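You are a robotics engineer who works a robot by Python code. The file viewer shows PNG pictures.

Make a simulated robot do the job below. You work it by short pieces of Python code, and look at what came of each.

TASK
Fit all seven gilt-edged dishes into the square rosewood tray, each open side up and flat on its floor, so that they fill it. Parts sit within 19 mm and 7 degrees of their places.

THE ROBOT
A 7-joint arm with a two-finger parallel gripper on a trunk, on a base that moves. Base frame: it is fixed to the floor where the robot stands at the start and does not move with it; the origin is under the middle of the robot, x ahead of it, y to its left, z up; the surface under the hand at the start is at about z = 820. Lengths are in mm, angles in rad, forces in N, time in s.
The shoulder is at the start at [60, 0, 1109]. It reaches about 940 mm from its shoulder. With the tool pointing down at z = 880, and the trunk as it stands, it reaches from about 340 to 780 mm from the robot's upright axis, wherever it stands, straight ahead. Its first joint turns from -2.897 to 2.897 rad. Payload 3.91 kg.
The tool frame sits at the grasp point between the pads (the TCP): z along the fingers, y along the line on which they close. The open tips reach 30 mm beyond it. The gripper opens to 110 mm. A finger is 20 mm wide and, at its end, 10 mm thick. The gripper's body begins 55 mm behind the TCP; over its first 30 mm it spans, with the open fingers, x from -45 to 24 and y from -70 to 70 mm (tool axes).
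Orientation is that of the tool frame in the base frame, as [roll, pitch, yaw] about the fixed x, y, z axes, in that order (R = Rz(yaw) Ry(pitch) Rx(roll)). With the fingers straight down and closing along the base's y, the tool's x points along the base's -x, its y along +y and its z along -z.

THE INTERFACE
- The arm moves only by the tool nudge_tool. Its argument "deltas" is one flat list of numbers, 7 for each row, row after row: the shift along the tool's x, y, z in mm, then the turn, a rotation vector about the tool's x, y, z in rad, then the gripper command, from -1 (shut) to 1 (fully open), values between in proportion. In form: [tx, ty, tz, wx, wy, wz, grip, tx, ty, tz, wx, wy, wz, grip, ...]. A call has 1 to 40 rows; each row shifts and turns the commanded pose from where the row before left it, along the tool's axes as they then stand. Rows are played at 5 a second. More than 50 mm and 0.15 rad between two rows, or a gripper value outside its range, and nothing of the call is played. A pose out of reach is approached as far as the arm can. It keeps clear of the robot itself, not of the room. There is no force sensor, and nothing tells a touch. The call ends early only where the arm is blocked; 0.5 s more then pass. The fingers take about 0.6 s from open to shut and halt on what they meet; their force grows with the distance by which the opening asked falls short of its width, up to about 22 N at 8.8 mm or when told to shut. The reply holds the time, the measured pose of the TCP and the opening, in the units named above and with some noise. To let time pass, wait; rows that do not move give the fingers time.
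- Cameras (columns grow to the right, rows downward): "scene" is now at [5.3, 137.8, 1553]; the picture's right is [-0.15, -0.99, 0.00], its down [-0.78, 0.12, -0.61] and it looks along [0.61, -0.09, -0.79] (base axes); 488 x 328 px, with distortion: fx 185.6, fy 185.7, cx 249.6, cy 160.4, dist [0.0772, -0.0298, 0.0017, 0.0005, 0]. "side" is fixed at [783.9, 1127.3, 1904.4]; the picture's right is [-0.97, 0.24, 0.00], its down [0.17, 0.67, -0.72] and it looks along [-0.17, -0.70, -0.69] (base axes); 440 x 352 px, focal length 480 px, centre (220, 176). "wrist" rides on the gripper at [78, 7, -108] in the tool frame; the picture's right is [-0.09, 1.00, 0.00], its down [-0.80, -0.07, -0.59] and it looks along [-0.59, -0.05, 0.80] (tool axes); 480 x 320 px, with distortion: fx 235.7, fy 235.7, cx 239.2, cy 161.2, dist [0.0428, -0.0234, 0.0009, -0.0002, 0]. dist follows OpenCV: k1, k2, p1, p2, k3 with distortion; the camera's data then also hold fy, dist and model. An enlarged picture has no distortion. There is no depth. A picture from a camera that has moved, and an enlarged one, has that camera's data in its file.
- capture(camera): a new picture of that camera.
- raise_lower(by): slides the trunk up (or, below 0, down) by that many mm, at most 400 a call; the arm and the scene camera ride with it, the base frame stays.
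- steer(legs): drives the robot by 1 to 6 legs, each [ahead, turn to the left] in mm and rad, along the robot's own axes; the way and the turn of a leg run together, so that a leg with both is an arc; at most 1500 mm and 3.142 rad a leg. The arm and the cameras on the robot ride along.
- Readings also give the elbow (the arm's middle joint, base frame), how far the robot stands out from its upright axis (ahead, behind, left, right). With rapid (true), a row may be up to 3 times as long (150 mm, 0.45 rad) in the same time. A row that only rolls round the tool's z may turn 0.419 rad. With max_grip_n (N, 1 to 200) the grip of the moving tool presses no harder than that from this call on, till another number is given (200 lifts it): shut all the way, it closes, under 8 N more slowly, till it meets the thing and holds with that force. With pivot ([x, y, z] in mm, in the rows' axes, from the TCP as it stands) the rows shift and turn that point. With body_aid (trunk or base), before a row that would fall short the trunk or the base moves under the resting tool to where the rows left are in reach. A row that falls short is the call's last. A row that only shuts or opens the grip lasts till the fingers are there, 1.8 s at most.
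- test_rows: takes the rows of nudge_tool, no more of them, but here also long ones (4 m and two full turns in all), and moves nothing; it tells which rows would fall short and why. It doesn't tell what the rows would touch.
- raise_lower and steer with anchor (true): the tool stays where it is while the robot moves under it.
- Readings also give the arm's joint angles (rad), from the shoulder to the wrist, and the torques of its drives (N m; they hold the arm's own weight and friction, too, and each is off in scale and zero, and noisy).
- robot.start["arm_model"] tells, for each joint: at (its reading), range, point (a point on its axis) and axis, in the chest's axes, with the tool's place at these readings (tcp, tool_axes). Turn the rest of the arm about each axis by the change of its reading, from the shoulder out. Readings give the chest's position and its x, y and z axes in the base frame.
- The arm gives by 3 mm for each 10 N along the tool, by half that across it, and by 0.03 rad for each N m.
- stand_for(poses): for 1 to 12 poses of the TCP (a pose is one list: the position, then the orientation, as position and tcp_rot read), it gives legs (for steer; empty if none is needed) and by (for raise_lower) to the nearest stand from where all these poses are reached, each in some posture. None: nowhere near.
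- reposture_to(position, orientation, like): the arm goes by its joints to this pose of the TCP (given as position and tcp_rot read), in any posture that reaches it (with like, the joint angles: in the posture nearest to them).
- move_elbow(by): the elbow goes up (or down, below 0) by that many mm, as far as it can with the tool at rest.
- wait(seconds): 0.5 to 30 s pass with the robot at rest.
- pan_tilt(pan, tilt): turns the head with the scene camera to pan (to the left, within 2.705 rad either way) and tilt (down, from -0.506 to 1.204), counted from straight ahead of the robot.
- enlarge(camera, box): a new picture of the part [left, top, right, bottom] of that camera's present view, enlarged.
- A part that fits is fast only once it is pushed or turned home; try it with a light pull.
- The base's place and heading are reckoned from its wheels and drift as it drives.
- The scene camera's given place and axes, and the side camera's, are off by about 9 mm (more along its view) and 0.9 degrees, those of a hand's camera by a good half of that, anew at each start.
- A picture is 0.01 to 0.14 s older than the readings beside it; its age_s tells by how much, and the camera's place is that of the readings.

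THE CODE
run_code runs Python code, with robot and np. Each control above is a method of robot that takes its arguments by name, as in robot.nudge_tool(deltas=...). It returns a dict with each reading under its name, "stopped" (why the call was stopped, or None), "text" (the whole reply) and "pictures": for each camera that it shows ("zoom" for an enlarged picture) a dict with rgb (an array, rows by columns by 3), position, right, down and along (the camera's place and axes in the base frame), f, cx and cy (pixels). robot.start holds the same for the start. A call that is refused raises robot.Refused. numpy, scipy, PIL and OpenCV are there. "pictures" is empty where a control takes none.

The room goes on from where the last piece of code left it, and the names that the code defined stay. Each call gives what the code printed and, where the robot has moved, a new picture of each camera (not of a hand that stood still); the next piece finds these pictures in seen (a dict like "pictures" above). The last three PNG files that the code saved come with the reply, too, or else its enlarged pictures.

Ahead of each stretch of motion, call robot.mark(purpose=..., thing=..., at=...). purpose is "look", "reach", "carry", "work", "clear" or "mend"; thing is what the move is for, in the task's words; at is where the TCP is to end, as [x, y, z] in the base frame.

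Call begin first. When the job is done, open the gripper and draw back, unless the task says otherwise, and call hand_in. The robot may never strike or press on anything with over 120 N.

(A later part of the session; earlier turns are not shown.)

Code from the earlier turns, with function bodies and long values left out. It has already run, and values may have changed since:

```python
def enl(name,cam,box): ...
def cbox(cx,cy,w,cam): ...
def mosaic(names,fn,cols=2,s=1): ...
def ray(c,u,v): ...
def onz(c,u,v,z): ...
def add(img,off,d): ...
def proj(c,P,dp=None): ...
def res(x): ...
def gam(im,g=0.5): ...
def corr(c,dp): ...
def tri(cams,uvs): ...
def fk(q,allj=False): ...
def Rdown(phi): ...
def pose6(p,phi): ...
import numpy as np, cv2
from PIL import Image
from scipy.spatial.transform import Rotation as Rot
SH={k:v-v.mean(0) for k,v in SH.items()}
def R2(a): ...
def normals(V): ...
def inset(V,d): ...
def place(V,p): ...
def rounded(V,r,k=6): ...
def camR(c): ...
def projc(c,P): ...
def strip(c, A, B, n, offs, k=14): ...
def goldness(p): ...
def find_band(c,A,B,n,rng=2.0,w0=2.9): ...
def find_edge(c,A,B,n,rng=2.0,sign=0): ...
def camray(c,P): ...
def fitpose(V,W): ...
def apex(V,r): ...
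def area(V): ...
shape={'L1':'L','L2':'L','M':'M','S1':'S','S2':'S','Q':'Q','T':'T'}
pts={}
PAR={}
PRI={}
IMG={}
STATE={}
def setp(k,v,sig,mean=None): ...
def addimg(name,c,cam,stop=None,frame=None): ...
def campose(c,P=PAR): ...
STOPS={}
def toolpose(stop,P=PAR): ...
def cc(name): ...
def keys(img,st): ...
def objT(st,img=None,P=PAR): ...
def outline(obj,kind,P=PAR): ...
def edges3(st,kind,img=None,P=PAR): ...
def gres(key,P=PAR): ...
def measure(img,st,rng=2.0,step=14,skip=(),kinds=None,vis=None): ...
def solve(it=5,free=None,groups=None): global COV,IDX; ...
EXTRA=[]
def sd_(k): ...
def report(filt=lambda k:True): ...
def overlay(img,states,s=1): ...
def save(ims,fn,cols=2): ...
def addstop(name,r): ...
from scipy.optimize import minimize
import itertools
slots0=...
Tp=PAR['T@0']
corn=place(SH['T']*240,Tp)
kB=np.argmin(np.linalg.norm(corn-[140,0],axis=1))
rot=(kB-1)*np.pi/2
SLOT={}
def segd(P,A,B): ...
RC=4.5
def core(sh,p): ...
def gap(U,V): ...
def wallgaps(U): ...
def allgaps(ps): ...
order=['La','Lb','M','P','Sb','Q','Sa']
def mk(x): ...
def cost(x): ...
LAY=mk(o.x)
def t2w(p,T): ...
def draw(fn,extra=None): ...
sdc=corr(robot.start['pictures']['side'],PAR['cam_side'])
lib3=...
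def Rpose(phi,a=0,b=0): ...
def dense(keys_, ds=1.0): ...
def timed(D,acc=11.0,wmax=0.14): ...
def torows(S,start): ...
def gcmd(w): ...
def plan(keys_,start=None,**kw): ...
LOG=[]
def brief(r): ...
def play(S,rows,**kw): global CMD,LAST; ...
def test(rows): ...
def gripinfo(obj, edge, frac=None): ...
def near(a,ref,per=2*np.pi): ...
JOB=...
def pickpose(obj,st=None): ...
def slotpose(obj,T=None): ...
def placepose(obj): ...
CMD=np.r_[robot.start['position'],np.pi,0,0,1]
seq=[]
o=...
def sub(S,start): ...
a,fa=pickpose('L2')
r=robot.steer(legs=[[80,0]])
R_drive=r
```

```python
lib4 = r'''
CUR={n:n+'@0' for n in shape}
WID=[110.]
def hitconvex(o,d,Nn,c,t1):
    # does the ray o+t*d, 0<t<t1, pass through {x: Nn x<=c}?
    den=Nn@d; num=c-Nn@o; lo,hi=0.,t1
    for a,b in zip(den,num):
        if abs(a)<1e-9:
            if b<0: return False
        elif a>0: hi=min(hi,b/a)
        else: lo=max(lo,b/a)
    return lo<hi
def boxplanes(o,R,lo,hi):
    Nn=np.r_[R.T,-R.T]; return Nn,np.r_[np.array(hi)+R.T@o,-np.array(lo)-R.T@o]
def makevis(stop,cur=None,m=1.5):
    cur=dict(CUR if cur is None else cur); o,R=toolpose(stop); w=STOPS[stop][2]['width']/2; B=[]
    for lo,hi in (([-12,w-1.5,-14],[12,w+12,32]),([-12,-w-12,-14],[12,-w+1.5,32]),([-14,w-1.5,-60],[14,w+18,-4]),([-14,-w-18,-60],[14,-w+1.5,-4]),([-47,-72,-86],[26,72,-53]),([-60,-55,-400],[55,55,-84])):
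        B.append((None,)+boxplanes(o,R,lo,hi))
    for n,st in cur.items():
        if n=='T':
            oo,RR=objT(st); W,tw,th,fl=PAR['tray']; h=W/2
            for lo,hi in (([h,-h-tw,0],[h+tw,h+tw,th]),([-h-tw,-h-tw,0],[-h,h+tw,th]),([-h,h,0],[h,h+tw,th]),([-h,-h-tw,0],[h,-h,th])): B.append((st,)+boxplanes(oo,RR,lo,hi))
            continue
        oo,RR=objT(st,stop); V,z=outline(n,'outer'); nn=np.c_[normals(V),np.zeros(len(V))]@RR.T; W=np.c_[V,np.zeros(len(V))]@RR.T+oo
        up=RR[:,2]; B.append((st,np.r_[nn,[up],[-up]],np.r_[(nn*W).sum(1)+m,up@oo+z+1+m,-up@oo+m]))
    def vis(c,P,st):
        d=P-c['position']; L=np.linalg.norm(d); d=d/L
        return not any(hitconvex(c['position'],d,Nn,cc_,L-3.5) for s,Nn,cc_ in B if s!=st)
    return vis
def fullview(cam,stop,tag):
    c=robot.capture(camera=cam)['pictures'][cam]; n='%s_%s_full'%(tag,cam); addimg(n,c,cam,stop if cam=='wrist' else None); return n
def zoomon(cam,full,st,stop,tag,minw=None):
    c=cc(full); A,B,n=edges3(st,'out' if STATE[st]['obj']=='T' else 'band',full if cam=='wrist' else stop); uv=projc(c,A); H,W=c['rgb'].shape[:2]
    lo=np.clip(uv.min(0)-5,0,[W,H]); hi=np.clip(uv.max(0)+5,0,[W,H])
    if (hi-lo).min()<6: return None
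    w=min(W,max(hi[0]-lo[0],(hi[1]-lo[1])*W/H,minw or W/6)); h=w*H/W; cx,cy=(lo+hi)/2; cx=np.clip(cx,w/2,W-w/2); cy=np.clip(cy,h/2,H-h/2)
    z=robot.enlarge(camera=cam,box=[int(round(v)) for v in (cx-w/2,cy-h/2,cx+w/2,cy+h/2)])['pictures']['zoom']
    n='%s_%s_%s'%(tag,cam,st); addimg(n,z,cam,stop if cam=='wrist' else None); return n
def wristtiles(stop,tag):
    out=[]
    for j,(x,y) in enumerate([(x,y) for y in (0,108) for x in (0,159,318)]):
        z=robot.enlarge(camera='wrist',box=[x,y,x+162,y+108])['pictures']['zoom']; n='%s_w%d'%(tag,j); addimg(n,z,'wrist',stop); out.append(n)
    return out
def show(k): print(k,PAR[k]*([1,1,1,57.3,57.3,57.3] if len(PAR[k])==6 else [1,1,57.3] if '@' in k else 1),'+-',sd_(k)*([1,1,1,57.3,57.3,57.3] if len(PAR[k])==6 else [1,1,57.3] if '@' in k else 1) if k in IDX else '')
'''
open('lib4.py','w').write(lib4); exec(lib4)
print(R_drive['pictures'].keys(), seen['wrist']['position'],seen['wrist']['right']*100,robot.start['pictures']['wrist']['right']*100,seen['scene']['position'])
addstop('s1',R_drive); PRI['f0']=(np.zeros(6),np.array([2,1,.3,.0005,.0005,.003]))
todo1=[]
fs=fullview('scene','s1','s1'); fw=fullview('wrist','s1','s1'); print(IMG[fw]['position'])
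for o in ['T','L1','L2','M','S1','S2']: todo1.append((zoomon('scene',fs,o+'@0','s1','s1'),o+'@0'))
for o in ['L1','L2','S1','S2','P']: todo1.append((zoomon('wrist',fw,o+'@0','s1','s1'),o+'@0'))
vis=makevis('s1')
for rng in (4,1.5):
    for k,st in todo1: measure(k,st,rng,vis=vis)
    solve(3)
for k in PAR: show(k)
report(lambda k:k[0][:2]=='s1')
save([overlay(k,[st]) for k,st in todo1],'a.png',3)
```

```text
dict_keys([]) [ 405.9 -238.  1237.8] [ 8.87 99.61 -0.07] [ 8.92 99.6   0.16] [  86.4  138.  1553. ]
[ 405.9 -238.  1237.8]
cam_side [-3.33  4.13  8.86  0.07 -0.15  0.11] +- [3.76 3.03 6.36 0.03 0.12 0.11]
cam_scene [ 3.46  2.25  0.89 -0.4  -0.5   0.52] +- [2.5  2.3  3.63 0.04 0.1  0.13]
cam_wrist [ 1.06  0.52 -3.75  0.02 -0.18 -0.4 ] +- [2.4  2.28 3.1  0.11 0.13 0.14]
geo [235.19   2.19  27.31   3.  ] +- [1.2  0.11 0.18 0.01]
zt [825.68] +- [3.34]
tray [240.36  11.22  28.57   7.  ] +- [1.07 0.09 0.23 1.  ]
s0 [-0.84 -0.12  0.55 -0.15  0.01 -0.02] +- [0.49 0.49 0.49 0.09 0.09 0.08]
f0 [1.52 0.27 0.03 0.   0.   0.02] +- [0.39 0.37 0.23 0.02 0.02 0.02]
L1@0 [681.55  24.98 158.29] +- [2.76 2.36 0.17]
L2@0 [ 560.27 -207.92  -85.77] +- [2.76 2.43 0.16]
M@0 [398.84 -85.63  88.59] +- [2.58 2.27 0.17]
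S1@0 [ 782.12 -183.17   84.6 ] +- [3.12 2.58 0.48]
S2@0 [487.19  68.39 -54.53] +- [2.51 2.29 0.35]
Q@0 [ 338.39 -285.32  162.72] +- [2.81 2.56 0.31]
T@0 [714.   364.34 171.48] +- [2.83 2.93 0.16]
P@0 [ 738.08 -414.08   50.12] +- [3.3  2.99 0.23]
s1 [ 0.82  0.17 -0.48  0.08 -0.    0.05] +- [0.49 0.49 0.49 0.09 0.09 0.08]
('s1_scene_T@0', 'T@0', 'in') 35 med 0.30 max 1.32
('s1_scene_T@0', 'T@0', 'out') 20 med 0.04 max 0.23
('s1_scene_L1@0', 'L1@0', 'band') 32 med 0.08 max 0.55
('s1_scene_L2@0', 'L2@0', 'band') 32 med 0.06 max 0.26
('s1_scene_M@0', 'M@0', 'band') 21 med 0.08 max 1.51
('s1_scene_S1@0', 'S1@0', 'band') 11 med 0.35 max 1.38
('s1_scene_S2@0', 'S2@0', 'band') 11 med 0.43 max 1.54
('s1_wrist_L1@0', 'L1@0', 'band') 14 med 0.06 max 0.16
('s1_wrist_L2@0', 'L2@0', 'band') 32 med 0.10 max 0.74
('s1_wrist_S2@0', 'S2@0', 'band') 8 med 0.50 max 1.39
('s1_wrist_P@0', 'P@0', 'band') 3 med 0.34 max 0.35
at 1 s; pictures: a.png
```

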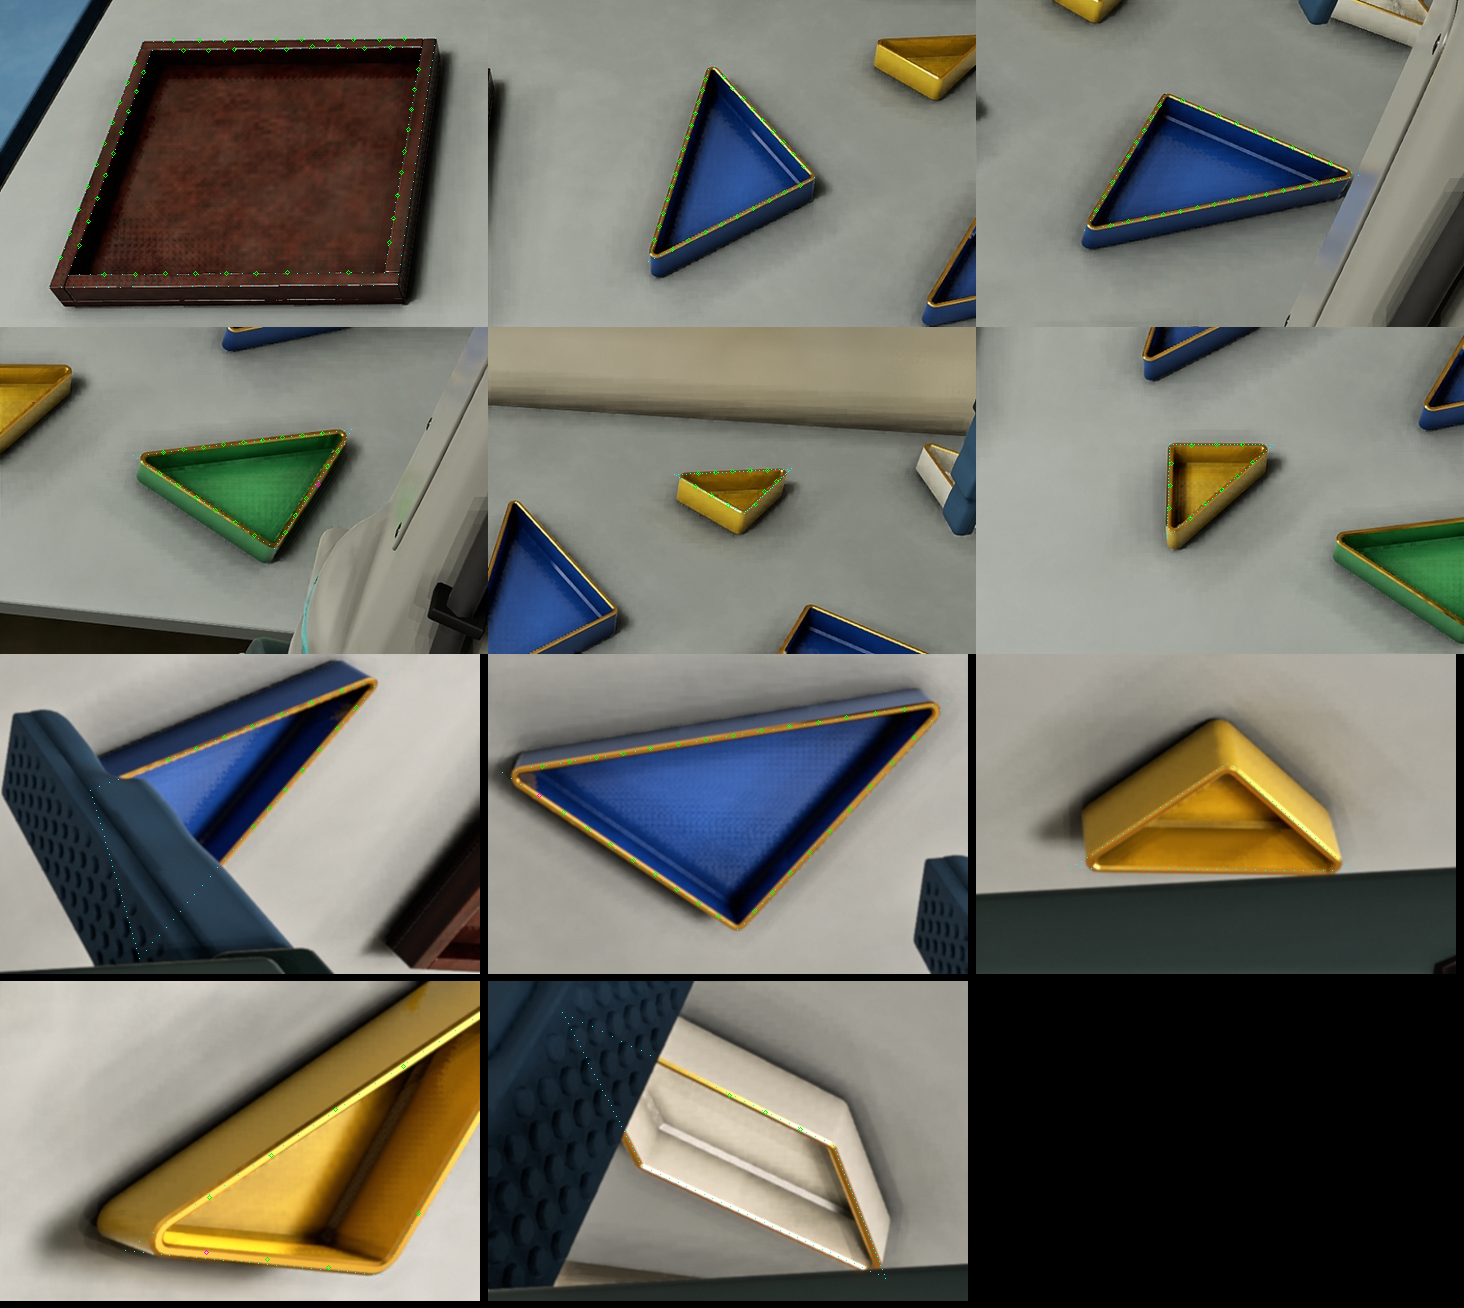

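```python
CMD=np.r_[484.5,-242.8,1128.0,np.pi-0.001,0,0,1]
a,fa=pickpose('L2'); g=gcmd(28)
robot.mark(purpose='reach',thing='large blue triangular dish',at=[float(a[0]),float(a[1]),866.0])
S,rows=plan([[a[0],a[1],975,fa,0,0,g,45,70],[a[0],a[1],903,fa,0,0,g,30,0]])
print(len(rows),test(rows)); r=play(S,rows)
```

```text
12 every row is in reach
t 4.2 stopped None pos [ 593.5 -167.6  902.7] err [-1.54 -0.01 -0.3 ] rot err deg [-0.18 -0.07  0.34] width 28.8 
 q [0.166, 0.681, -0.239, 1.911, 0.272, 0.578, 0.122] tau [0.24, -18.42, -1.37, -4.83, 0.0, -0.3, -0.06] chest [79.6, 0.3, 1110.3]
at 4 s; pictures: scene, wrist, side
```

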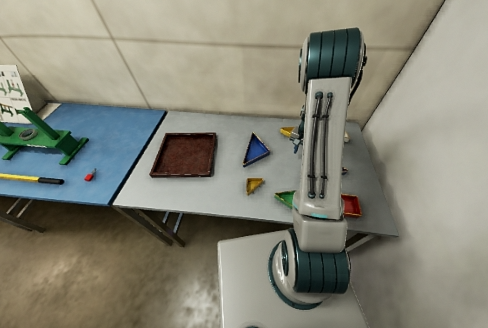

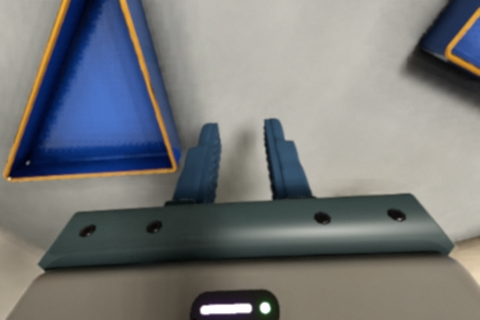

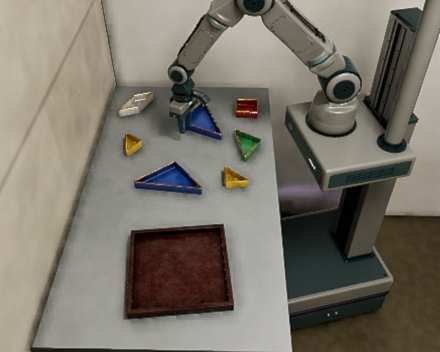

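```python
addstop('s2',r); print(r['text'])
for k in r['pictures']: print(k,{a:(b if a!='rgb' else b.shape) for a,b in r['pictures'][k].items()})
fw=fullview('wrist','s2','s2'); print(IMG[fw]['position'],IMG[fw]['right'],IMG[fw]['along'])
fs=fullview('side','s2','s2')
zs=zoomon('side',fs,'L2@0','s2','s2',minw=110)
im=overlay(zs,['L2@0'],2); o,R=toolpose('s2')
for p in ([0,14,30],[0,-14,30],[0,0,0]):
    u,v=projc(cc(zs),o+R@p)[0]*2; cv2.circle(im,(int(u),int(v)),3,(255,0,0),-1)
save([overlay(fw,['L2@0','L1@0'],2)],'a.png',1); save([im],'b.png',1)
```

```text
time: 4.2
position: [593.5, -167.6, 902.7]
tcp_rot: [-3.14, 0.003, 2.436]
width: 28.8
joint angles: [0.166, 0.681, -0.239, 1.911, 0.272, 0.578, 0.122]
joint torques: [0.24, -18.42, -1.37, -4.83, 0.0, -0.3, -0.06]
elbow: [402.4, -52.7, 1379.1]
joints allow a turn about the tool's z of: [3.491, -4.189]
trunk travel left (down, up): [-554.0, 56.0]
robot x, y, heading: [79.6, -0.8, -0.003]
stands out: [574.0, 250.0, 258.0, 258.0]
chest position: [79.6, 0.3, 1110.3]
chest axes: [[1.0, 0.0005, -0.0001], [-0.0005, 1.0, 0.0], [0.0001, 0.0, 1.0]]
head pan, tilt: [-0.148, 0.913]
[ 539.5 -112.9 1012.6] [ 0.71  0.7  -0.  ] [ 0.42 -0.43 -0.8 ]
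at 4 s; pictures: a.png, b.png
```

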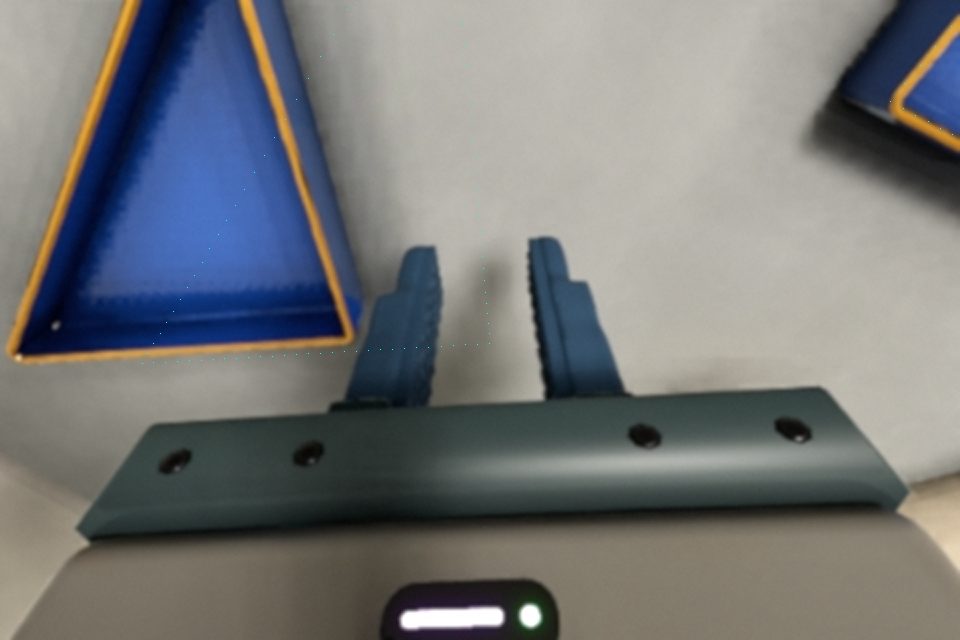

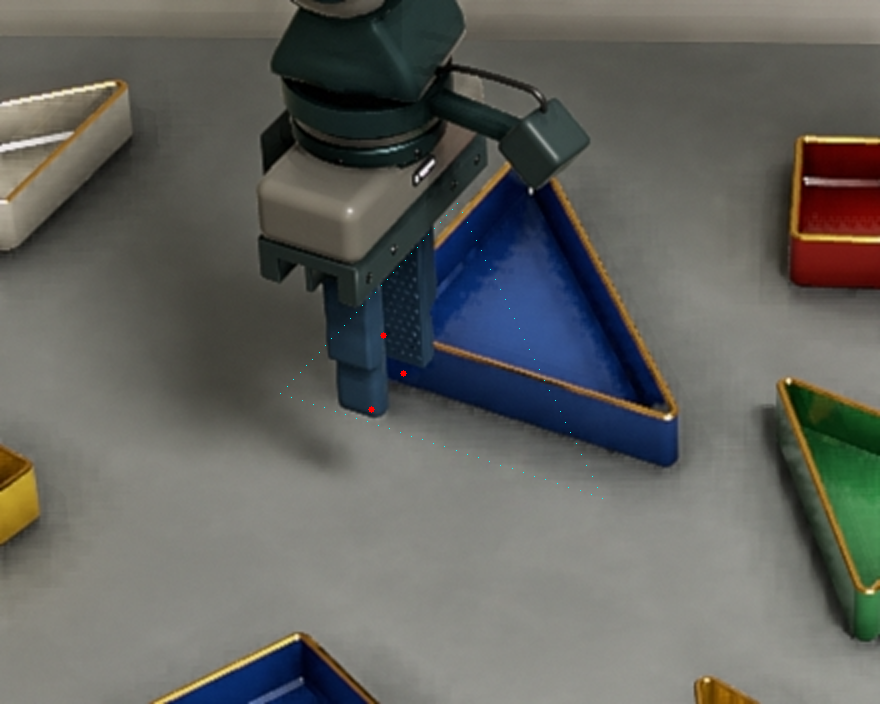

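```python
print(S)
c=cc(zs); zr=PAR['zt'][0]+PAR['geo'][2]
pa=onz(c,672/2,414/2,zr); print(pa, pts['L2'])
cw=cc(fw)
def undist(c,u,v):
    if 'dist' not in c: return u,v
    p=cv2.undistortPoints(np.array([[[u-0.,v-0.]]]),np.array([[c['f'],0,c['cx']],[0,c.get('fy',c['f']),c['cy']],[0,0,1]]),np.array(c['dist']))[0,0]
    return c['cx']+c['f']*p[0],c['cy']+c.get('fy',c['f'])*p[1]
pr=onz(cw,*undist(cw,349/2,340/2),zr); pb=onz(cw,*undist(cw,12/2,357/2),zr); print(pr,pb)
V=apex(inset(SH['L']*235.2,2.2),3.5); p=fitpose(V,np.array([pa[:2],pb[:2],pr[:2]])); print(p,np.degrees(p[2]),PAR['L2@0'])
ims=[]
for o in ['T','L1','M','S1','S2','Q','P']:
    n=zoomon('side',fs,o+'@0','s2','s2chk'); ims.append(overlay(n,[o+'@0']))
save(ims,'a.png',3)
```

```text
[[ 486.89 -241.18 1124.7     3.13    0.      0.      0.97]
 [ 494.02 -236.32 1114.83    3.08    0.      0.      0.87]
 [ 505.91 -228.23 1098.36    3.      0.      0.      0.71]
 [ 522.57 -216.9  1075.31    2.9     0.      0.      0.49]
 [ 542.9  -203.06 1047.17    2.77    0.      0.      0.21]
 [ 563.44 -189.09 1018.18    2.63    0.      0.     -0.06]
 [ 579.96 -177.85  986.25    2.53    0.      0.     -0.29]
 [ 589.15 -171.6   957.39    2.47    0.      0.     -0.41]
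 [ 593.33 -168.75  933.87    2.44    0.      0.     -0.47]
 [ 594.77 -167.78  916.76    2.43    0.      0.     -0.49]
 [ 595.03 -167.59  906.46    2.43    0.      0.     -0.49]
 [ 595.04 -167.59  903.      2.43    0.      0.     -0.49]]
[ 472.97 -146.92  852.99] [[ 517.2  -104.09]
 [ 533.86 -316.79]
 [ 633.92 -201.14]]
[ 589.84 -245.03  852.99] [ 488.85 -359.69  852.99]
[ 515.84 -250.65   -1.5 ] -85.71279226179215 [ 560.27 -207.92   -1.5 ]
at 4 s; pictures: a.png
```

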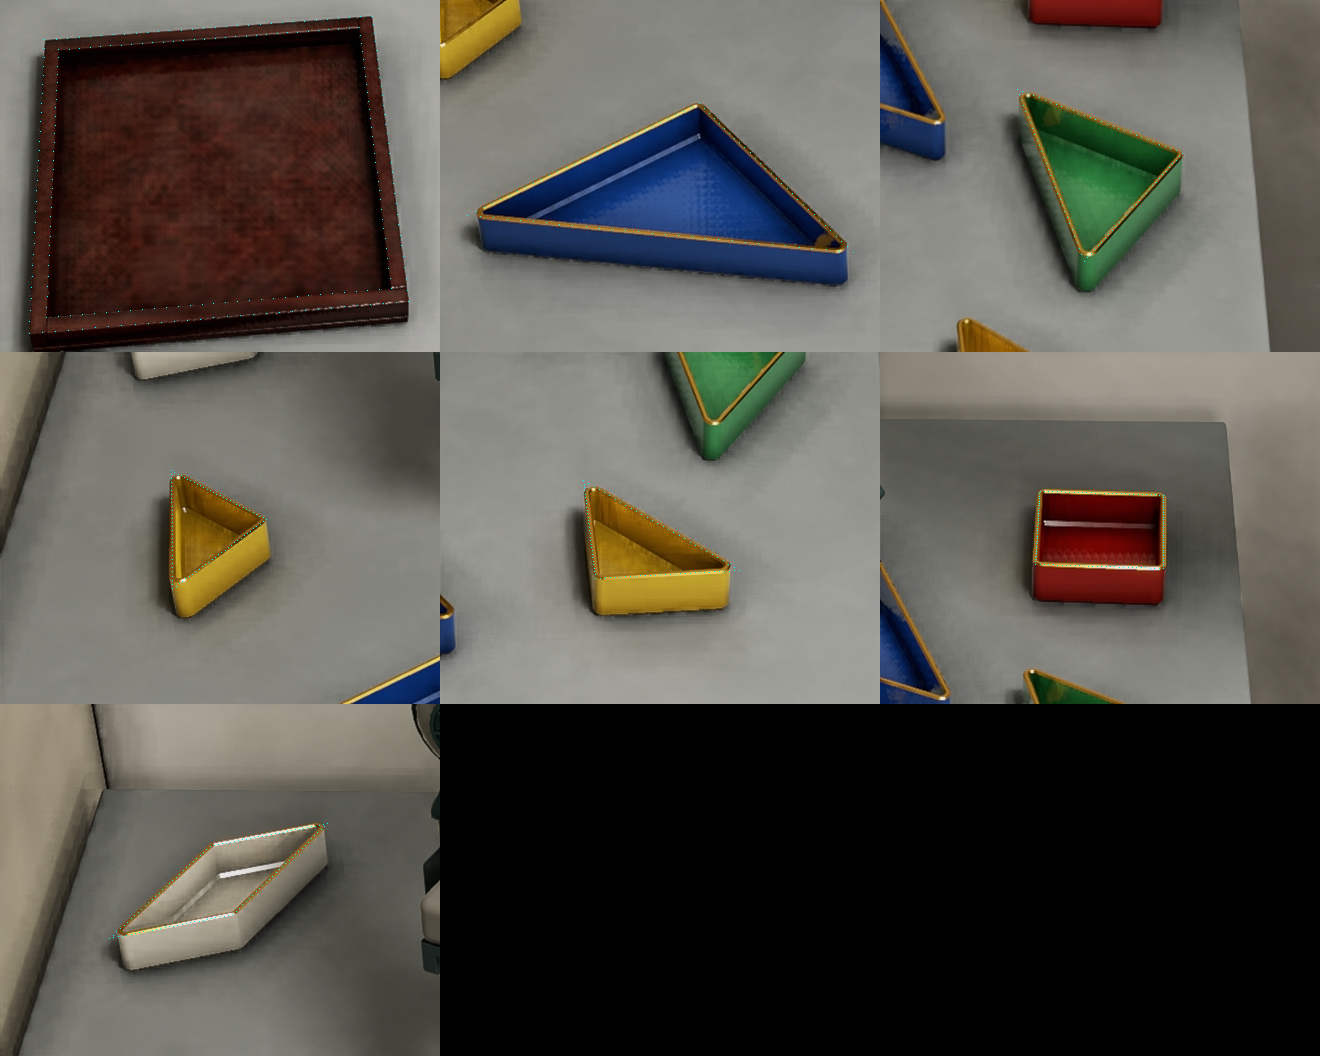

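```python
STATE['L2@1']={'obj':'L2','on':'table'}; setp('L2@1',p,[30,30,.3]); CUR['L2']='L2@1'
tl=wristtiles('s2','s2'); vis=makevis('s2')
todo=[(n,st) for n in tl for st in ('L2@1','L1@0')]+[(zs,'L2@1')]
for rng in (4,1.5):
    for k,st in todo: measure(k,st,rng,vis=vis,step=10)
    solve(3)
for k in ['cam_side','cam_scene','cam_wrist','geo','zt','tray','s2','L2@1','L1@0']: show(k)
report(lambda k:k[0][:2]=='s2')
save([overlay(n,['L2@1','L1@0']) for n in tl],'a.png',3)
z=robot.enlarge(camera='wrist',box=[185,105,305,185])['pictures']['zoom']; addimg('s2_f',z,'wrist','s2')
def fingerlines(n,s=2):
    c=cc(n); stop=c['stop']; o,R=toolpose(stop); w=STOPS[stop][2]['width']/2; im=cv2.resize(c['rgb'],None,fx=s,fy=s,interpolation=cv2.INTER_CUBIC).copy()
    for sg in (1,-1):
        for A,B in (([10,w,30],[10,w+10,30]),([10,w,30],[10,w,-20]),([10,w+10,30],[10,w+10,0]),([-10,w,30],[-10,w,-20]),([10,w,30],[-10,w,30])):
            P=(np.array(A)+np.linspace(0,1,25)[:,None]*(np.array(B)-A))*[1,sg,1]
            for u,v in projc(c,o+P@R.T)*s:
                if 0<=u<im.shape[1] and 0<=v<im.shape[0]: cv2.circle(im,(int(u),int(v)),1,(255,0,0),-1)
    return im
save([fingerlines('s2_f')],'b.png',1)
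save([fingerlines('wr0_P',1),fingerlines('wr0_L1',1),fingerlines('s1_wrist_L1@0',1),fingerlines('s1_wrist_L2@0',1)],'c.png',2)
```

```text
cam_side [-3.67  3.59  7.81  0.07 -0.11  0.15] +- [3.51 2.37 4.67 0.03 0.1  0.1 ]
cam_scene [ 3.77  2.8  -0.28 -0.4  -0.47  0.56] +- [2.01 1.95 2.98 0.04 0.09 0.11]
cam_wrist [ 0.26 -0.25 -4.6  -0.   -0.21 -0.4 ] +- [1.16 1.75 2.33 0.1  0.11 0.13]
geo [235.39   2.19  27.34   3.  ] +- [0.85 0.11 0.15 0.01]
zt [825.59] +- [2.74]
tray [240.62  11.23  28.6    7.  ] +- [0.65 0.09 0.2  1.  ]
s2 [-0.03  0.09  0.08 -0.07  0.01  0.07] +- [0.57 0.58 0.52 0.09 0.11 0.08]
L2@1 [ 514.67 -250.42  -85.58] +- [1.12 1.09 0.16]
L1@0 [680.92  24.24 158.25] +- [1.29 1.38 0.15]
('s2_w0', 'L2@1', 'band') 12 med 0.01 max 0.12
('s2_w2', 'L1@0', 'band') 3 med 0.03 max 0.61
('s2_w3', 'L2@1', 'band') 19 med 0.02 max 0.10
('s2_w4', 'L2@1', 'band') 1 med 0.04 max 0.04
('s2_side_L2@0', 'L2@1', 'band') 27 med 0.10 max 0.83
at 4 s; pictures: a.png, b.png, c.png
```

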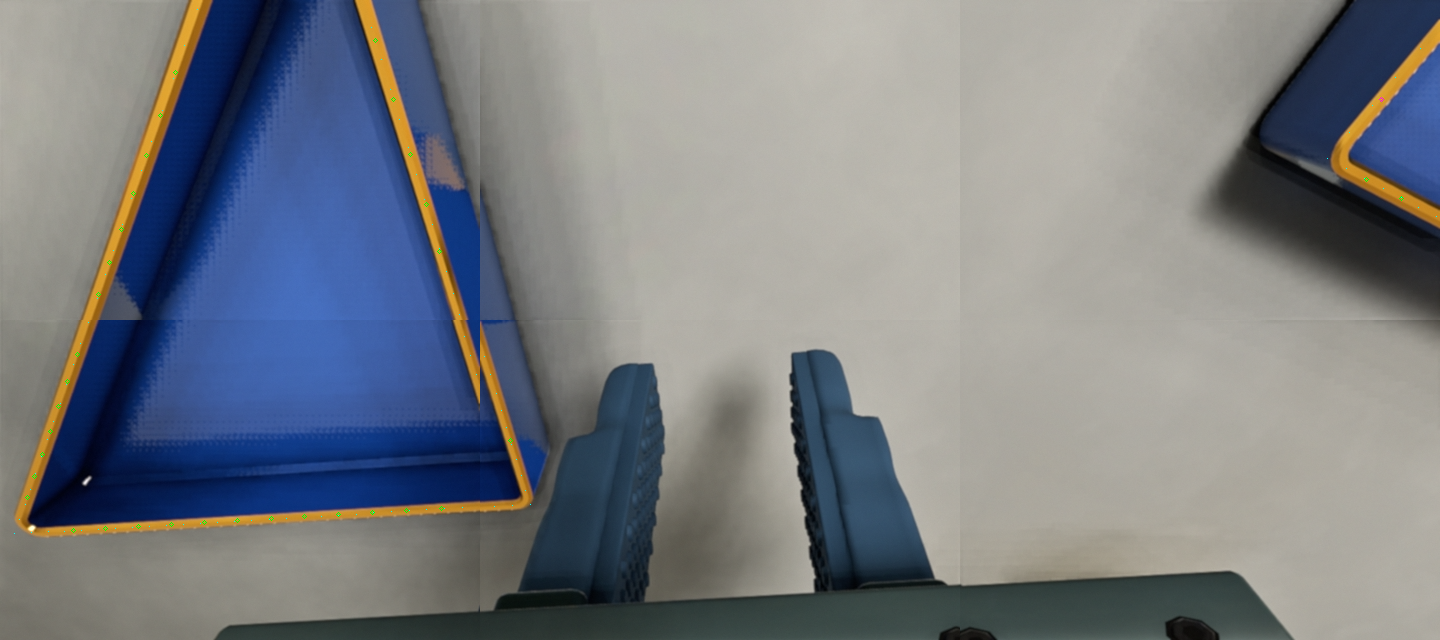

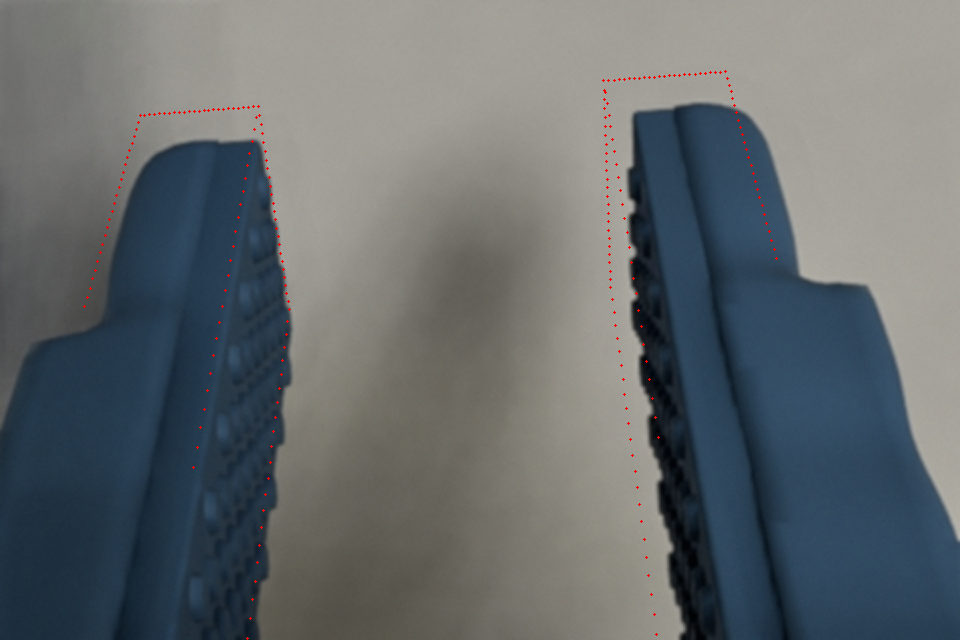

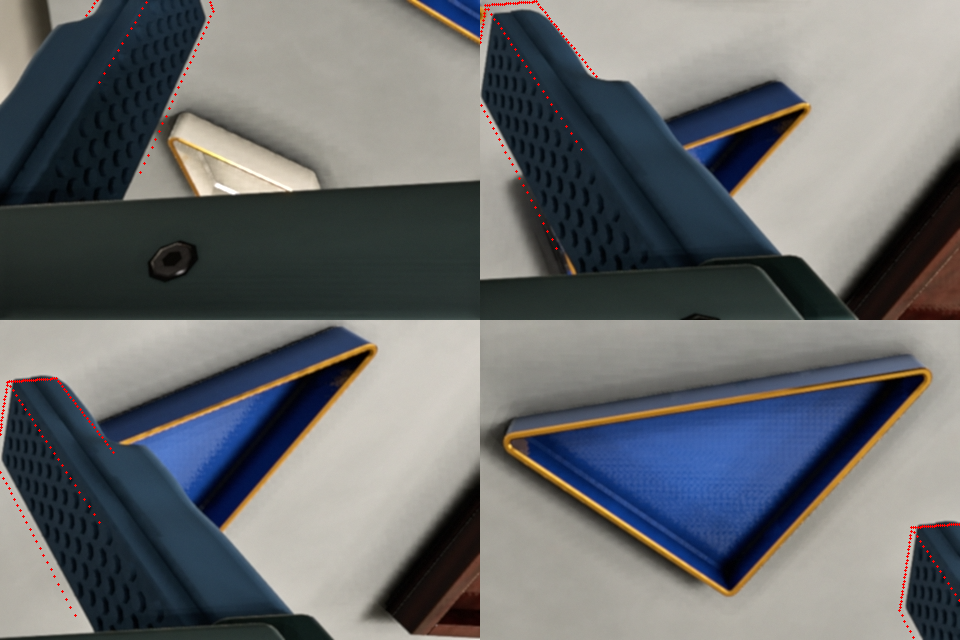

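```python
CAMR={}
for n,c in IMG.items():
    if c['cam']=='wrist': CAMR.setdefault(c['stop'],(c['position'].copy(),c['R0'].copy()))
for s_,(p_,R_) in CAMR.items():
    o,R=STOPS[s_][:2]; print(s_,R.T@(p_-o),np.degrees(Rot.from_matrix(R.T@R_).as_euler('xyz')))
    q=np.array(STOPS[s_][2]['joint angles']); T=fk(q); print('   fk',T[:3,3]+[80*(s_!='s0'),0,1109]-o,np.degrees(Rot.from_matrix(T[:3,:3]@R.T).as_rotvec()))
im=IMG['s1_wrist_full']['rgb']
save([cv2.resize(im[115:155,135:175],None,fx=12,fy=12,interpolation=cv2.INTER_CUBIC),cv2.resize(im[102:142,310:350],None,fx=12,fy=12,interpolation=cv2.INTER_CUBIC)],'a.png')
save([cv2.resize(IMG['s1_wrist_L1@0']['rgb'][30:160,0:130],None,fx=4,fy=4,interpolation=cv2.INTER_CUBIC),cv2.resize(IMG['s1_wrist_L2@0']['rgb'][180:310,350:480],None,fx=4,fy=4,interpolation=cv2.INTER_CUBIC)],'b.png')
```

```text
s0 [  78.42    4.66 -108.72] [-36.57   0.06  94.97]
   fk [-0.52 -0.86 -0.2 ] [ 0.01 -0.05  0.06]
s1 [  79.22    4.56 -109.72] [-36.4   -0.07  94.94]
   fk [-2.02 -0.86  0.1 ] [ 0.01 -0.05  0.06]
s2 [  76.25    6.45 -110.14] [-36.46   0.06  95.01]
   fk [ 0.56 -0.36  0.86] [ 0.01 -0.02  0.08]
at 4 s; pictures: a.png, b.png
```

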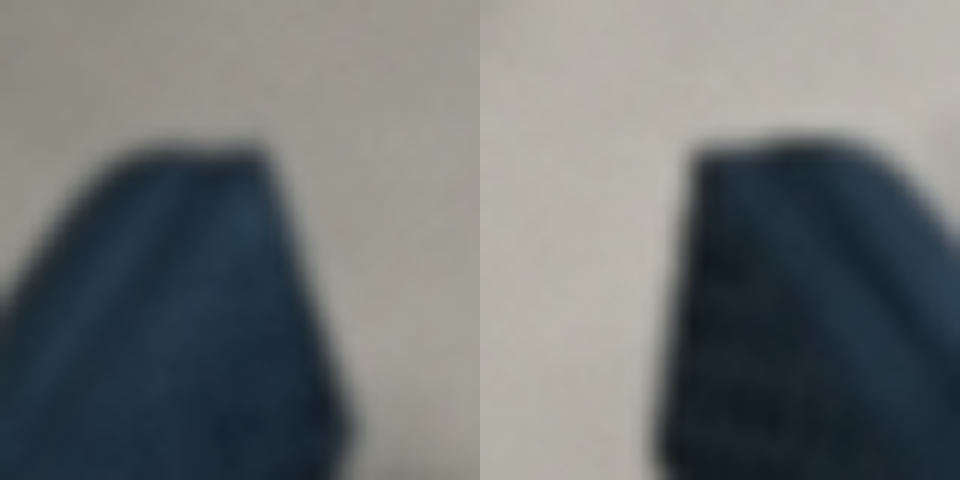

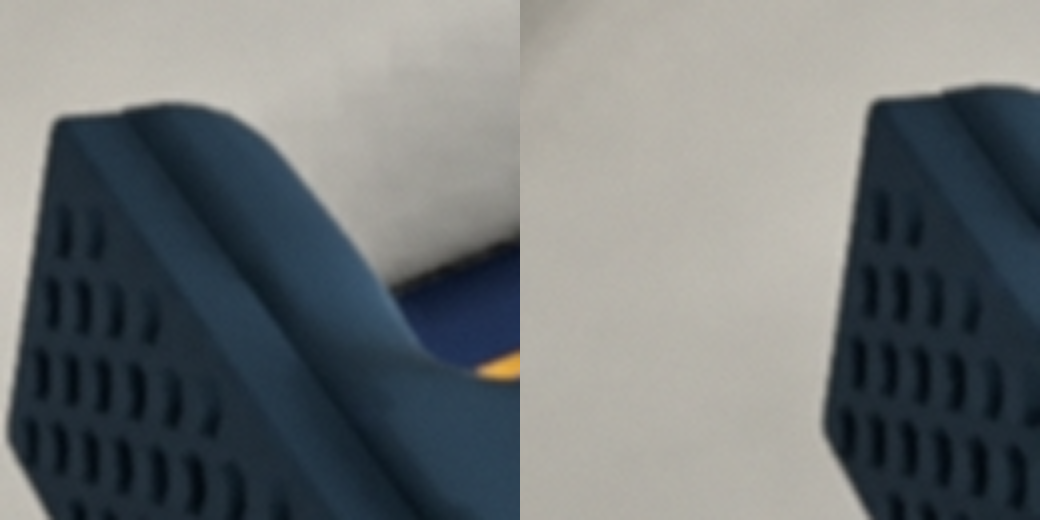

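```python
HE_p=np.array([78,6.,-109.]); HE_R=Rot.from_euler('xyz',np.radians([-36.48,0.02,94.97])).as_matrix()
def tie(c):
    o,R=STOPS[c['stop']][:2]; c['position']=o+R@HE_p; c['R0']=R@HE_R; c['right'],c['down'],c['along']=c['R0'].T
_addimg=addimg
def addimg(name,c,cam,stop=None,frame=None):
    _addimg(name,c,cam,stop,frame); c=IMG[name]
    if cam=='wrist':
        CAMR.setdefault(stop,(c['position'].copy(),c['R0'].copy())); tie(c); stopprior(stop)
    if cam=='scene' and frame is None and SCN is not None:
        c['position']=SCN['position'].copy(); c['R0']=SCN['R0'].copy(); c['right'],c['down'],c['along']=c['R0'].T
SCN=IMG['s1_scene_full']
CMDS={'s2':CMD.copy()}
def stopprior(s_):
    o,R=STOPS[s_][:2]; e=[np.zeros(3),CAMR[s_][0]-R@HE_p-o]
    if s_ in CMDS: e.append(CMDS[s_][:3]-o)
    PRI[s_]=(np.r_[np.mean(e,0),0,0,0],np.array([.7,.7,.7,.002,.002,.002]))
for n,c in IMG.items():
    if c['cam']=='wrist': tie(c)
for s_ in STOPS: stopprior(s_)
setp('fing',[9.3,30,1.0],[.7,.5,1.0])
FO=[('s2_f',-1,1,259/2,142/2),('s2_f',1,1,635/2,113/2),('s1_wrist_L1@0',1,1,55/4,30+119/4),('s1_wrist_L1@0',1,-1,8/4,30+440/4),('s1_wrist_full',-1,1,135+266/12,115+147/12),('s1_wrist_full',-1,-1,135+355/12,115+435/12)]
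def fres():
    out=[]; xp,zp,dl=PAR['fing']; dp=PAR['cam_wrist']; R=HE_R@Rot.from_rotvec(dp[3:]).as_matrix(); p=HE_p+HE_R@dp[:3]
    for n,sg,sx,u,v in FO:
        c=dict(IMG[n]); c['position']=p; c['right'],c['down'],c['along']=R.T; w=STOPS[c['stop']][2]['width']/2
        out+=list((projc(c,[sx*xp,sg*(w+dl),zp])[0]-[u,v])/(c['f']/160*.25+.3))
    return np.array(out)
EXTRA[:]=[(fres,['cam_wrist','fing'])]
solve(5)
for k in PAR: show(k)
print(fres())
CUR['L2']='L2@1'; print(pickpose('L2','L2@1'))
```

```text
cam_side [-4.96  4.65 11.7   0.07 -0.08  0.17] +- [2.86 1.46 4.01 0.03 0.09 0.08]
cam_scene [ 3.91  3.68  2.82 -0.4  -0.45  0.59] +- [1.42 0.94 1.93 0.04 0.08 0.09]
cam_wrist [-0.23 -1.01 -2.48  0.01 -0.25 -0.38] +- [0.31 0.45 1.02 0.1  0.1  0.1 ]
geo [234.89   2.17  27.3    3.  ] +- [0.84 0.11 0.15 0.01]
zt [823.72] +- [1.28]
tray [240.25  11.22  28.54   7.  ] +- [0.63 0.09 0.2  1.  ]
s0 [-1.06 -0.62  0.37 -0.1  -0.03 -0.05] +- [0.5  0.52 0.51 0.08 0.09 0.07]
f0 [ 1.59  0.34 -0.01  0.    0.    0.02] +- [0.27 0.35 0.23 0.02 0.02 0.02]
L1@0 [681.12  23.7  158.22] +- [0.94 0.81 0.13]
L2@0 [ 559.56 -208.87  -85.85] +- [0.67 0.49 0.12]
M@0 [398.37 -86.41  88.51] +- [0.69 0.62 0.14]
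S1@0 [ 781.32 -184.46   84.52] +- [1.04 0.78 0.47]
S2@0 [486.88  67.39 -54.63] +- [0.84 0.85 0.34]
Q@0 [ 337.69 -285.92  162.6 ] +- [0.74 0.67 0.29]
T@0 [714.04 362.84 171.4 ] +- [1.44 1.56 0.12]
P@0 [ 736.98 -415.14   50.03] +- [1.09 0.9  0.2 ]
s1 [-0.5  -0.87 -0.4   0.07  0.1   0.05] +- [0.5  0.5  0.53 0.08 0.09 0.07]
s2 [ 1.75 -0.05  0.9  -0.09 -0.    0.07] +- [0.51 0.53 0.58 0.08 0.11 0.08]
L2@1 [ 514.94 -250.43  -85.59] +- [0.66 0.55 0.14]
fing [ 9.62 29.92  1.16] +- [0.18 0.49 0.26]
[-0.42 -0.2   0.14  0.21 -0.08  0.49 -0.19  0.19 -0.14 -0.37  0.54 -0.56]
(array([ 549.55, -210.03]), np.float64(2.43327785427247))
at 4 s; pictures: none, as the robot has not moved
```

```python
a,fa=pickpose('L2','L2@1'); g=gcmd(26); zg=PAR['zt'][0]+10.5+30
robot.mark(purpose='reach',thing='large blue triangular dish',at=[float(a[0]),float(a[1]),float(zg)])
S,rows=plan([[a[0],a[1],901,fa,0,0,g,30,14],[a[0],a[1],zg,fa,0,0,g,12,0]])
print(S); r=play(S,rows)
def look(tag,states,r=None,extra=(),rngs=(3,1.2),free=None,step=10,cur=None):
    r=LAST if r is None else r
    addstop(tag,r); CMDS[tag]=CMD.copy(); tl=wristtiles(tag,tag); todo=[(n,st) for n in tl for st in states]
    for cam,st in extra:
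        f=fullview(cam,tag,tag); n=zoomon(cam,f,st,tag,tag)
        if n: 
            if STATE[st]['on']=='hand': IMG[n]['hstop']=tag
            todo.append((n,st))
    refit(tag,todo,rngs,free,step); TODO[tag]=todo; return tl
TODO={}
def refit(tag,todo,rngs=(1.2,),free=None,step=10):
    for rng in rngs:
        vis=makevis(tag)
        for k,st in todo: measure(k,st,rng,vis=vis,step=step)
        solve(3,free)
tl=look('s3',['L2@1'])
for k in ['cam_wrist','geo','zt','s3','L2@1']: show(k)
report(lambda k:k[0][:2]=='s3')
def inhand(st,stop):
    o,R=toolpose(stop); oo,RR=objT(st,stop); R=R@np.diag([1.,-1,-1]); M=R.T@RR
    yaw=np.arctan2(M[1,0],M[0,0]); t=Rot.from_matrix(M@Rot.from_rotvec([0,0,-yaw]).as_matrix()).as_rotvec(); return np.r_[R.T@(oo-o),t[:2],yaw]
def wallinhand(obj,h):
    g,a=gripinfo(obj,JOB[obj][1],JOB[obj][2]); R=Rot.from_rotvec([h[3],h[4],0]).as_matrix()@Rot.from_rotvec([0,0,h[5]]).as_matrix()
    return h[:3]+R@np.r_[g,0],np.degrees(near(a+h[5],0,np.pi)),np.degrees(h[3:5])
print('wall foot in hand',wallinhand('L2',inhand('L2@1','s3')))
save([overlay(n,['L2@1']) for n in tl],'a.png',3)
```

```text
[[ 591.88 -170.54  902.86    2.43    0.      0.     -0.49]
 [ 582.44 -179.35  902.45    2.43    0.      0.     -0.5 ]
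 [ 566.97 -193.78  901.77    2.43    0.      0.     -0.51]
 [ 553.08 -206.73  898.77    2.43    0.      0.     -0.52]
 [ 549.55 -210.03  886.74    2.43    0.      0.     -0.53]
 [ 549.55 -210.03  876.11    2.43    0.      0.     -0.53]
 [ 549.55 -210.03  867.24    2.43    0.      0.     -0.53]
 [ 549.55 -210.03  864.22    2.43    0.      0.     -0.53]]
t 6.1 stopped None pos [ 549.1 -211.3  863.4] err [-0.45 -1.27 -0.82] rot err deg [-0.26 -0.08 -0.02] width 27.0 
 q [0.321, 0.726, -0.192, 1.99, 0.293, 0.449, -0.021] tau [0.14, -18.5, -1.24, -4.48, 0.06, -0.26, -0.07] chest [79.8, 0.3, 1110.3]
cam_wrist [-0.17 -0.93 -2.78  0.03 -0.27 -0.37] +- [0.31 0.44 1.   0.1  0.1  0.1 ]
geo [234.71   2.17  27.28   3.  ] +- [0.82 0.11 0.15 0.01]
zt [824.22] +- [1.25]
s3 [ 1.18  0.89  0.33  0.   -0.   -0.02] +- [0.43 0.43 0.69 0.11 0.11 0.08]
L2@1 [ 514.45 -250.69  -85.59] +- [0.58 0.49 0.13]
('s3_w0', 'L2@1', 'band') 4 med 0.04 max 0.28
('s3_w1', 'L2@1', 'band') 4 med 0.26 max 0.50
('s3_w3', 'L2@1', 'band') 8 med 0.03 max 0.07
('s3_w4', 'L2@1', 'band') 5 med 0.06 max 0.53
wall foot in hand (array([  1.17,   0.64, -39.51]), np.float64(0.035917552536096686), array([-0.15, -0.23]))
at 6 s; pictures: scene, wrist, side, a.png
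```

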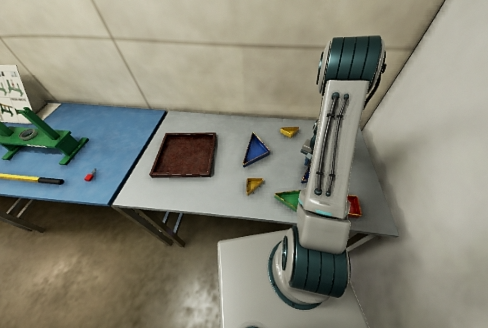

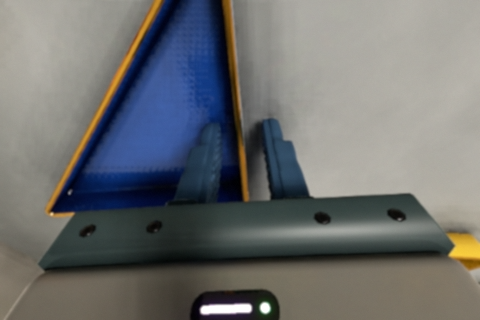

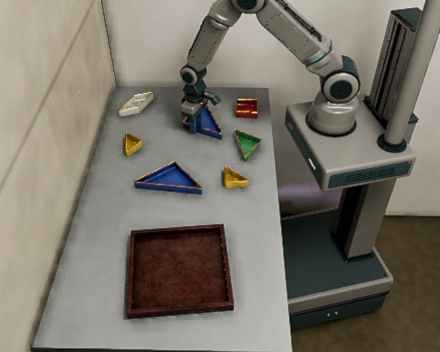

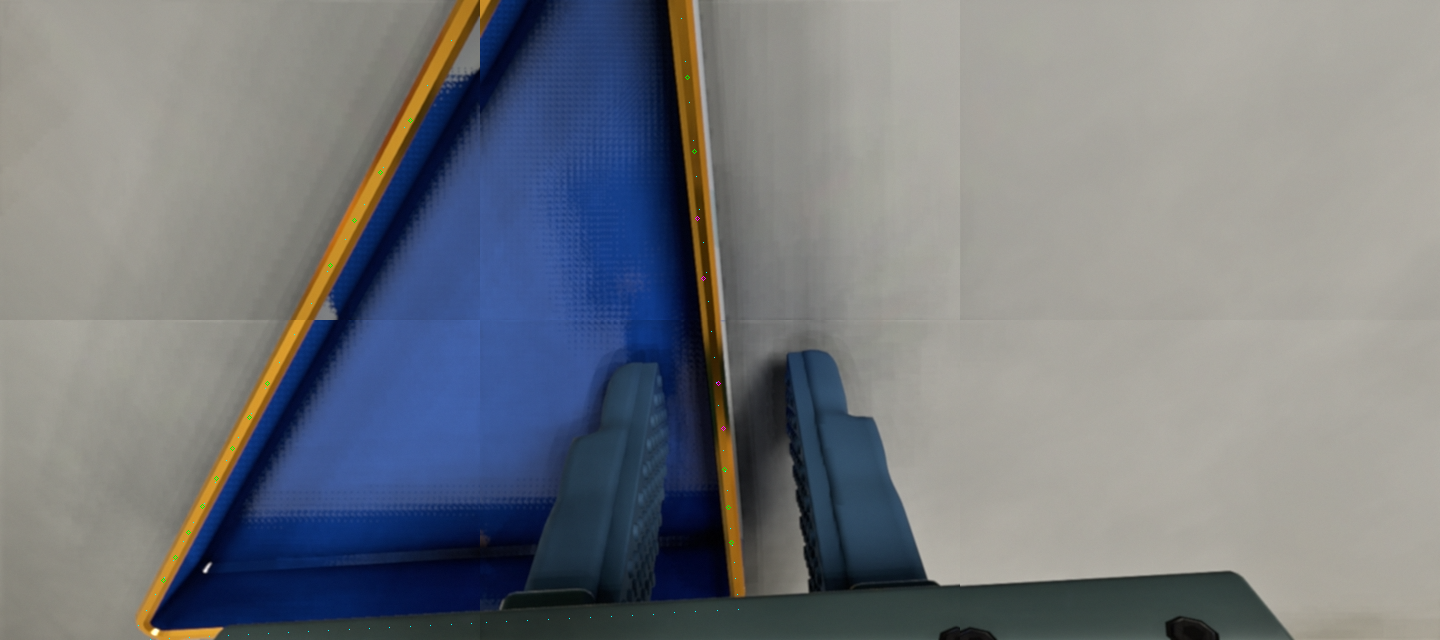

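```python
b,fb=placepose('L2')
robot.mark(purpose='carry',thing='large blue triangular dish',at=[float(b[0]),float(b[1]),872.0])
def withgrip(g):
    s=CMD.copy(); s[6]=g; return s
def grip_then(keys_,g=-1,**kw):
    s=withgrip(g); S,rows=plan(keys_,start=s,**kw); return np.r_[[s],S],np.r_[[[0,0,0,0,0,0,g]],rows]
H0=inhand('L2@1','s3')
S,rows=grip_then([[CMD[0],CMD[1],CMD[2]+22,CMD[3],0,0,-1,12,0]]); r=play(S,rows)
def hold(obj,name,h,sig=(2,2,1.5,.04,.02,.03)):
    STATE[name]={'obj':obj,'on':'hand'}; setp(name,h,sig); CUR[obj]=name
_objT=objT
def objT(st,img=None,P=PAR):
    if STATE[st]['on']=='hand' and img in IMG and IMG[img].get('hstop'): img=IMG[img]['hstop']
    return _objT(st,img,P)
_keys=keys
def keys(img,st):
    k=_keys(img,st)
    if IMG[img].get('hstop') and STATE[st]['on']=='hand': k.append(IMG[img]['hstop'])
    return k
hold('L2','L2@h',H0)
tl=look('s4',['L2@h'],extra=[('side','L2@h')],rngs=(4,2,1.2))
for k in ['cam_wrist','geo','zt','s4','L2@h']: show(k)
report(lambda k:k[0][:2]=='s4'); print(wallinhand('L2',PAR['L2@h']))
save([overlay(n,['L2@h']) for n in tl],'a.png',3); save([overlay(TODO['s4'][-1][0],['L2@h'],2)],'b.png',1)
```

```text
t 7.6 stopped None pos [ 549.  -211.3  886.1] err [-0.55 -1.27 -0.12] rot err deg [-0.04 -0.19  0.1 ] width 4.4 
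 q [0.309, 0.677, -0.208, 1.997, 0.283, 0.49, -0.012] tau [0.35, -19.31, -1.44, -4.73, -0.13, -0.12, -0.06] chest [79.8, 0.3, 1110.3]
cam_wrist [-0.16 -1.02 -2.62  0.01 -0.28 -0.37] +- [0.31 0.43 0.91 0.1  0.1  0.1 ]
geo [234.9    2.17  27.3    3.  ] +- [0.8  0.11 0.15 0.01]
zt [823.78] +- [1.04]
s4 [-0.23  0.69  0.18 -0.02  0.   -0.04] +- [0.42 0.68 0.66 0.11 0.11 0.11]
L2@h [  0.78  52.9  -39.16   0.66   0.24 135.07] +- [0.57 0.35 1.17 0.75 0.32 0.19]
('s4_w0', 'L2@h', 'band') 4 med 0.02 max 0.08
('s4_w1', 'L2@h', 'band') 4 med 0.06 max 0.54
('s4_w3', 'L2@h', 'band') 7 med 0.02 max 0.07
('s4_side_L2@h', 'L2@h', 'band') 22 med 0.03 max 0.15
(array([  0.84,  -0.29, -39.77]), np.float64(0.06278876140260578), array([0.66, 0.24]))
at 8 s; pictures: scene, wrist, side, a.png, b.png
```

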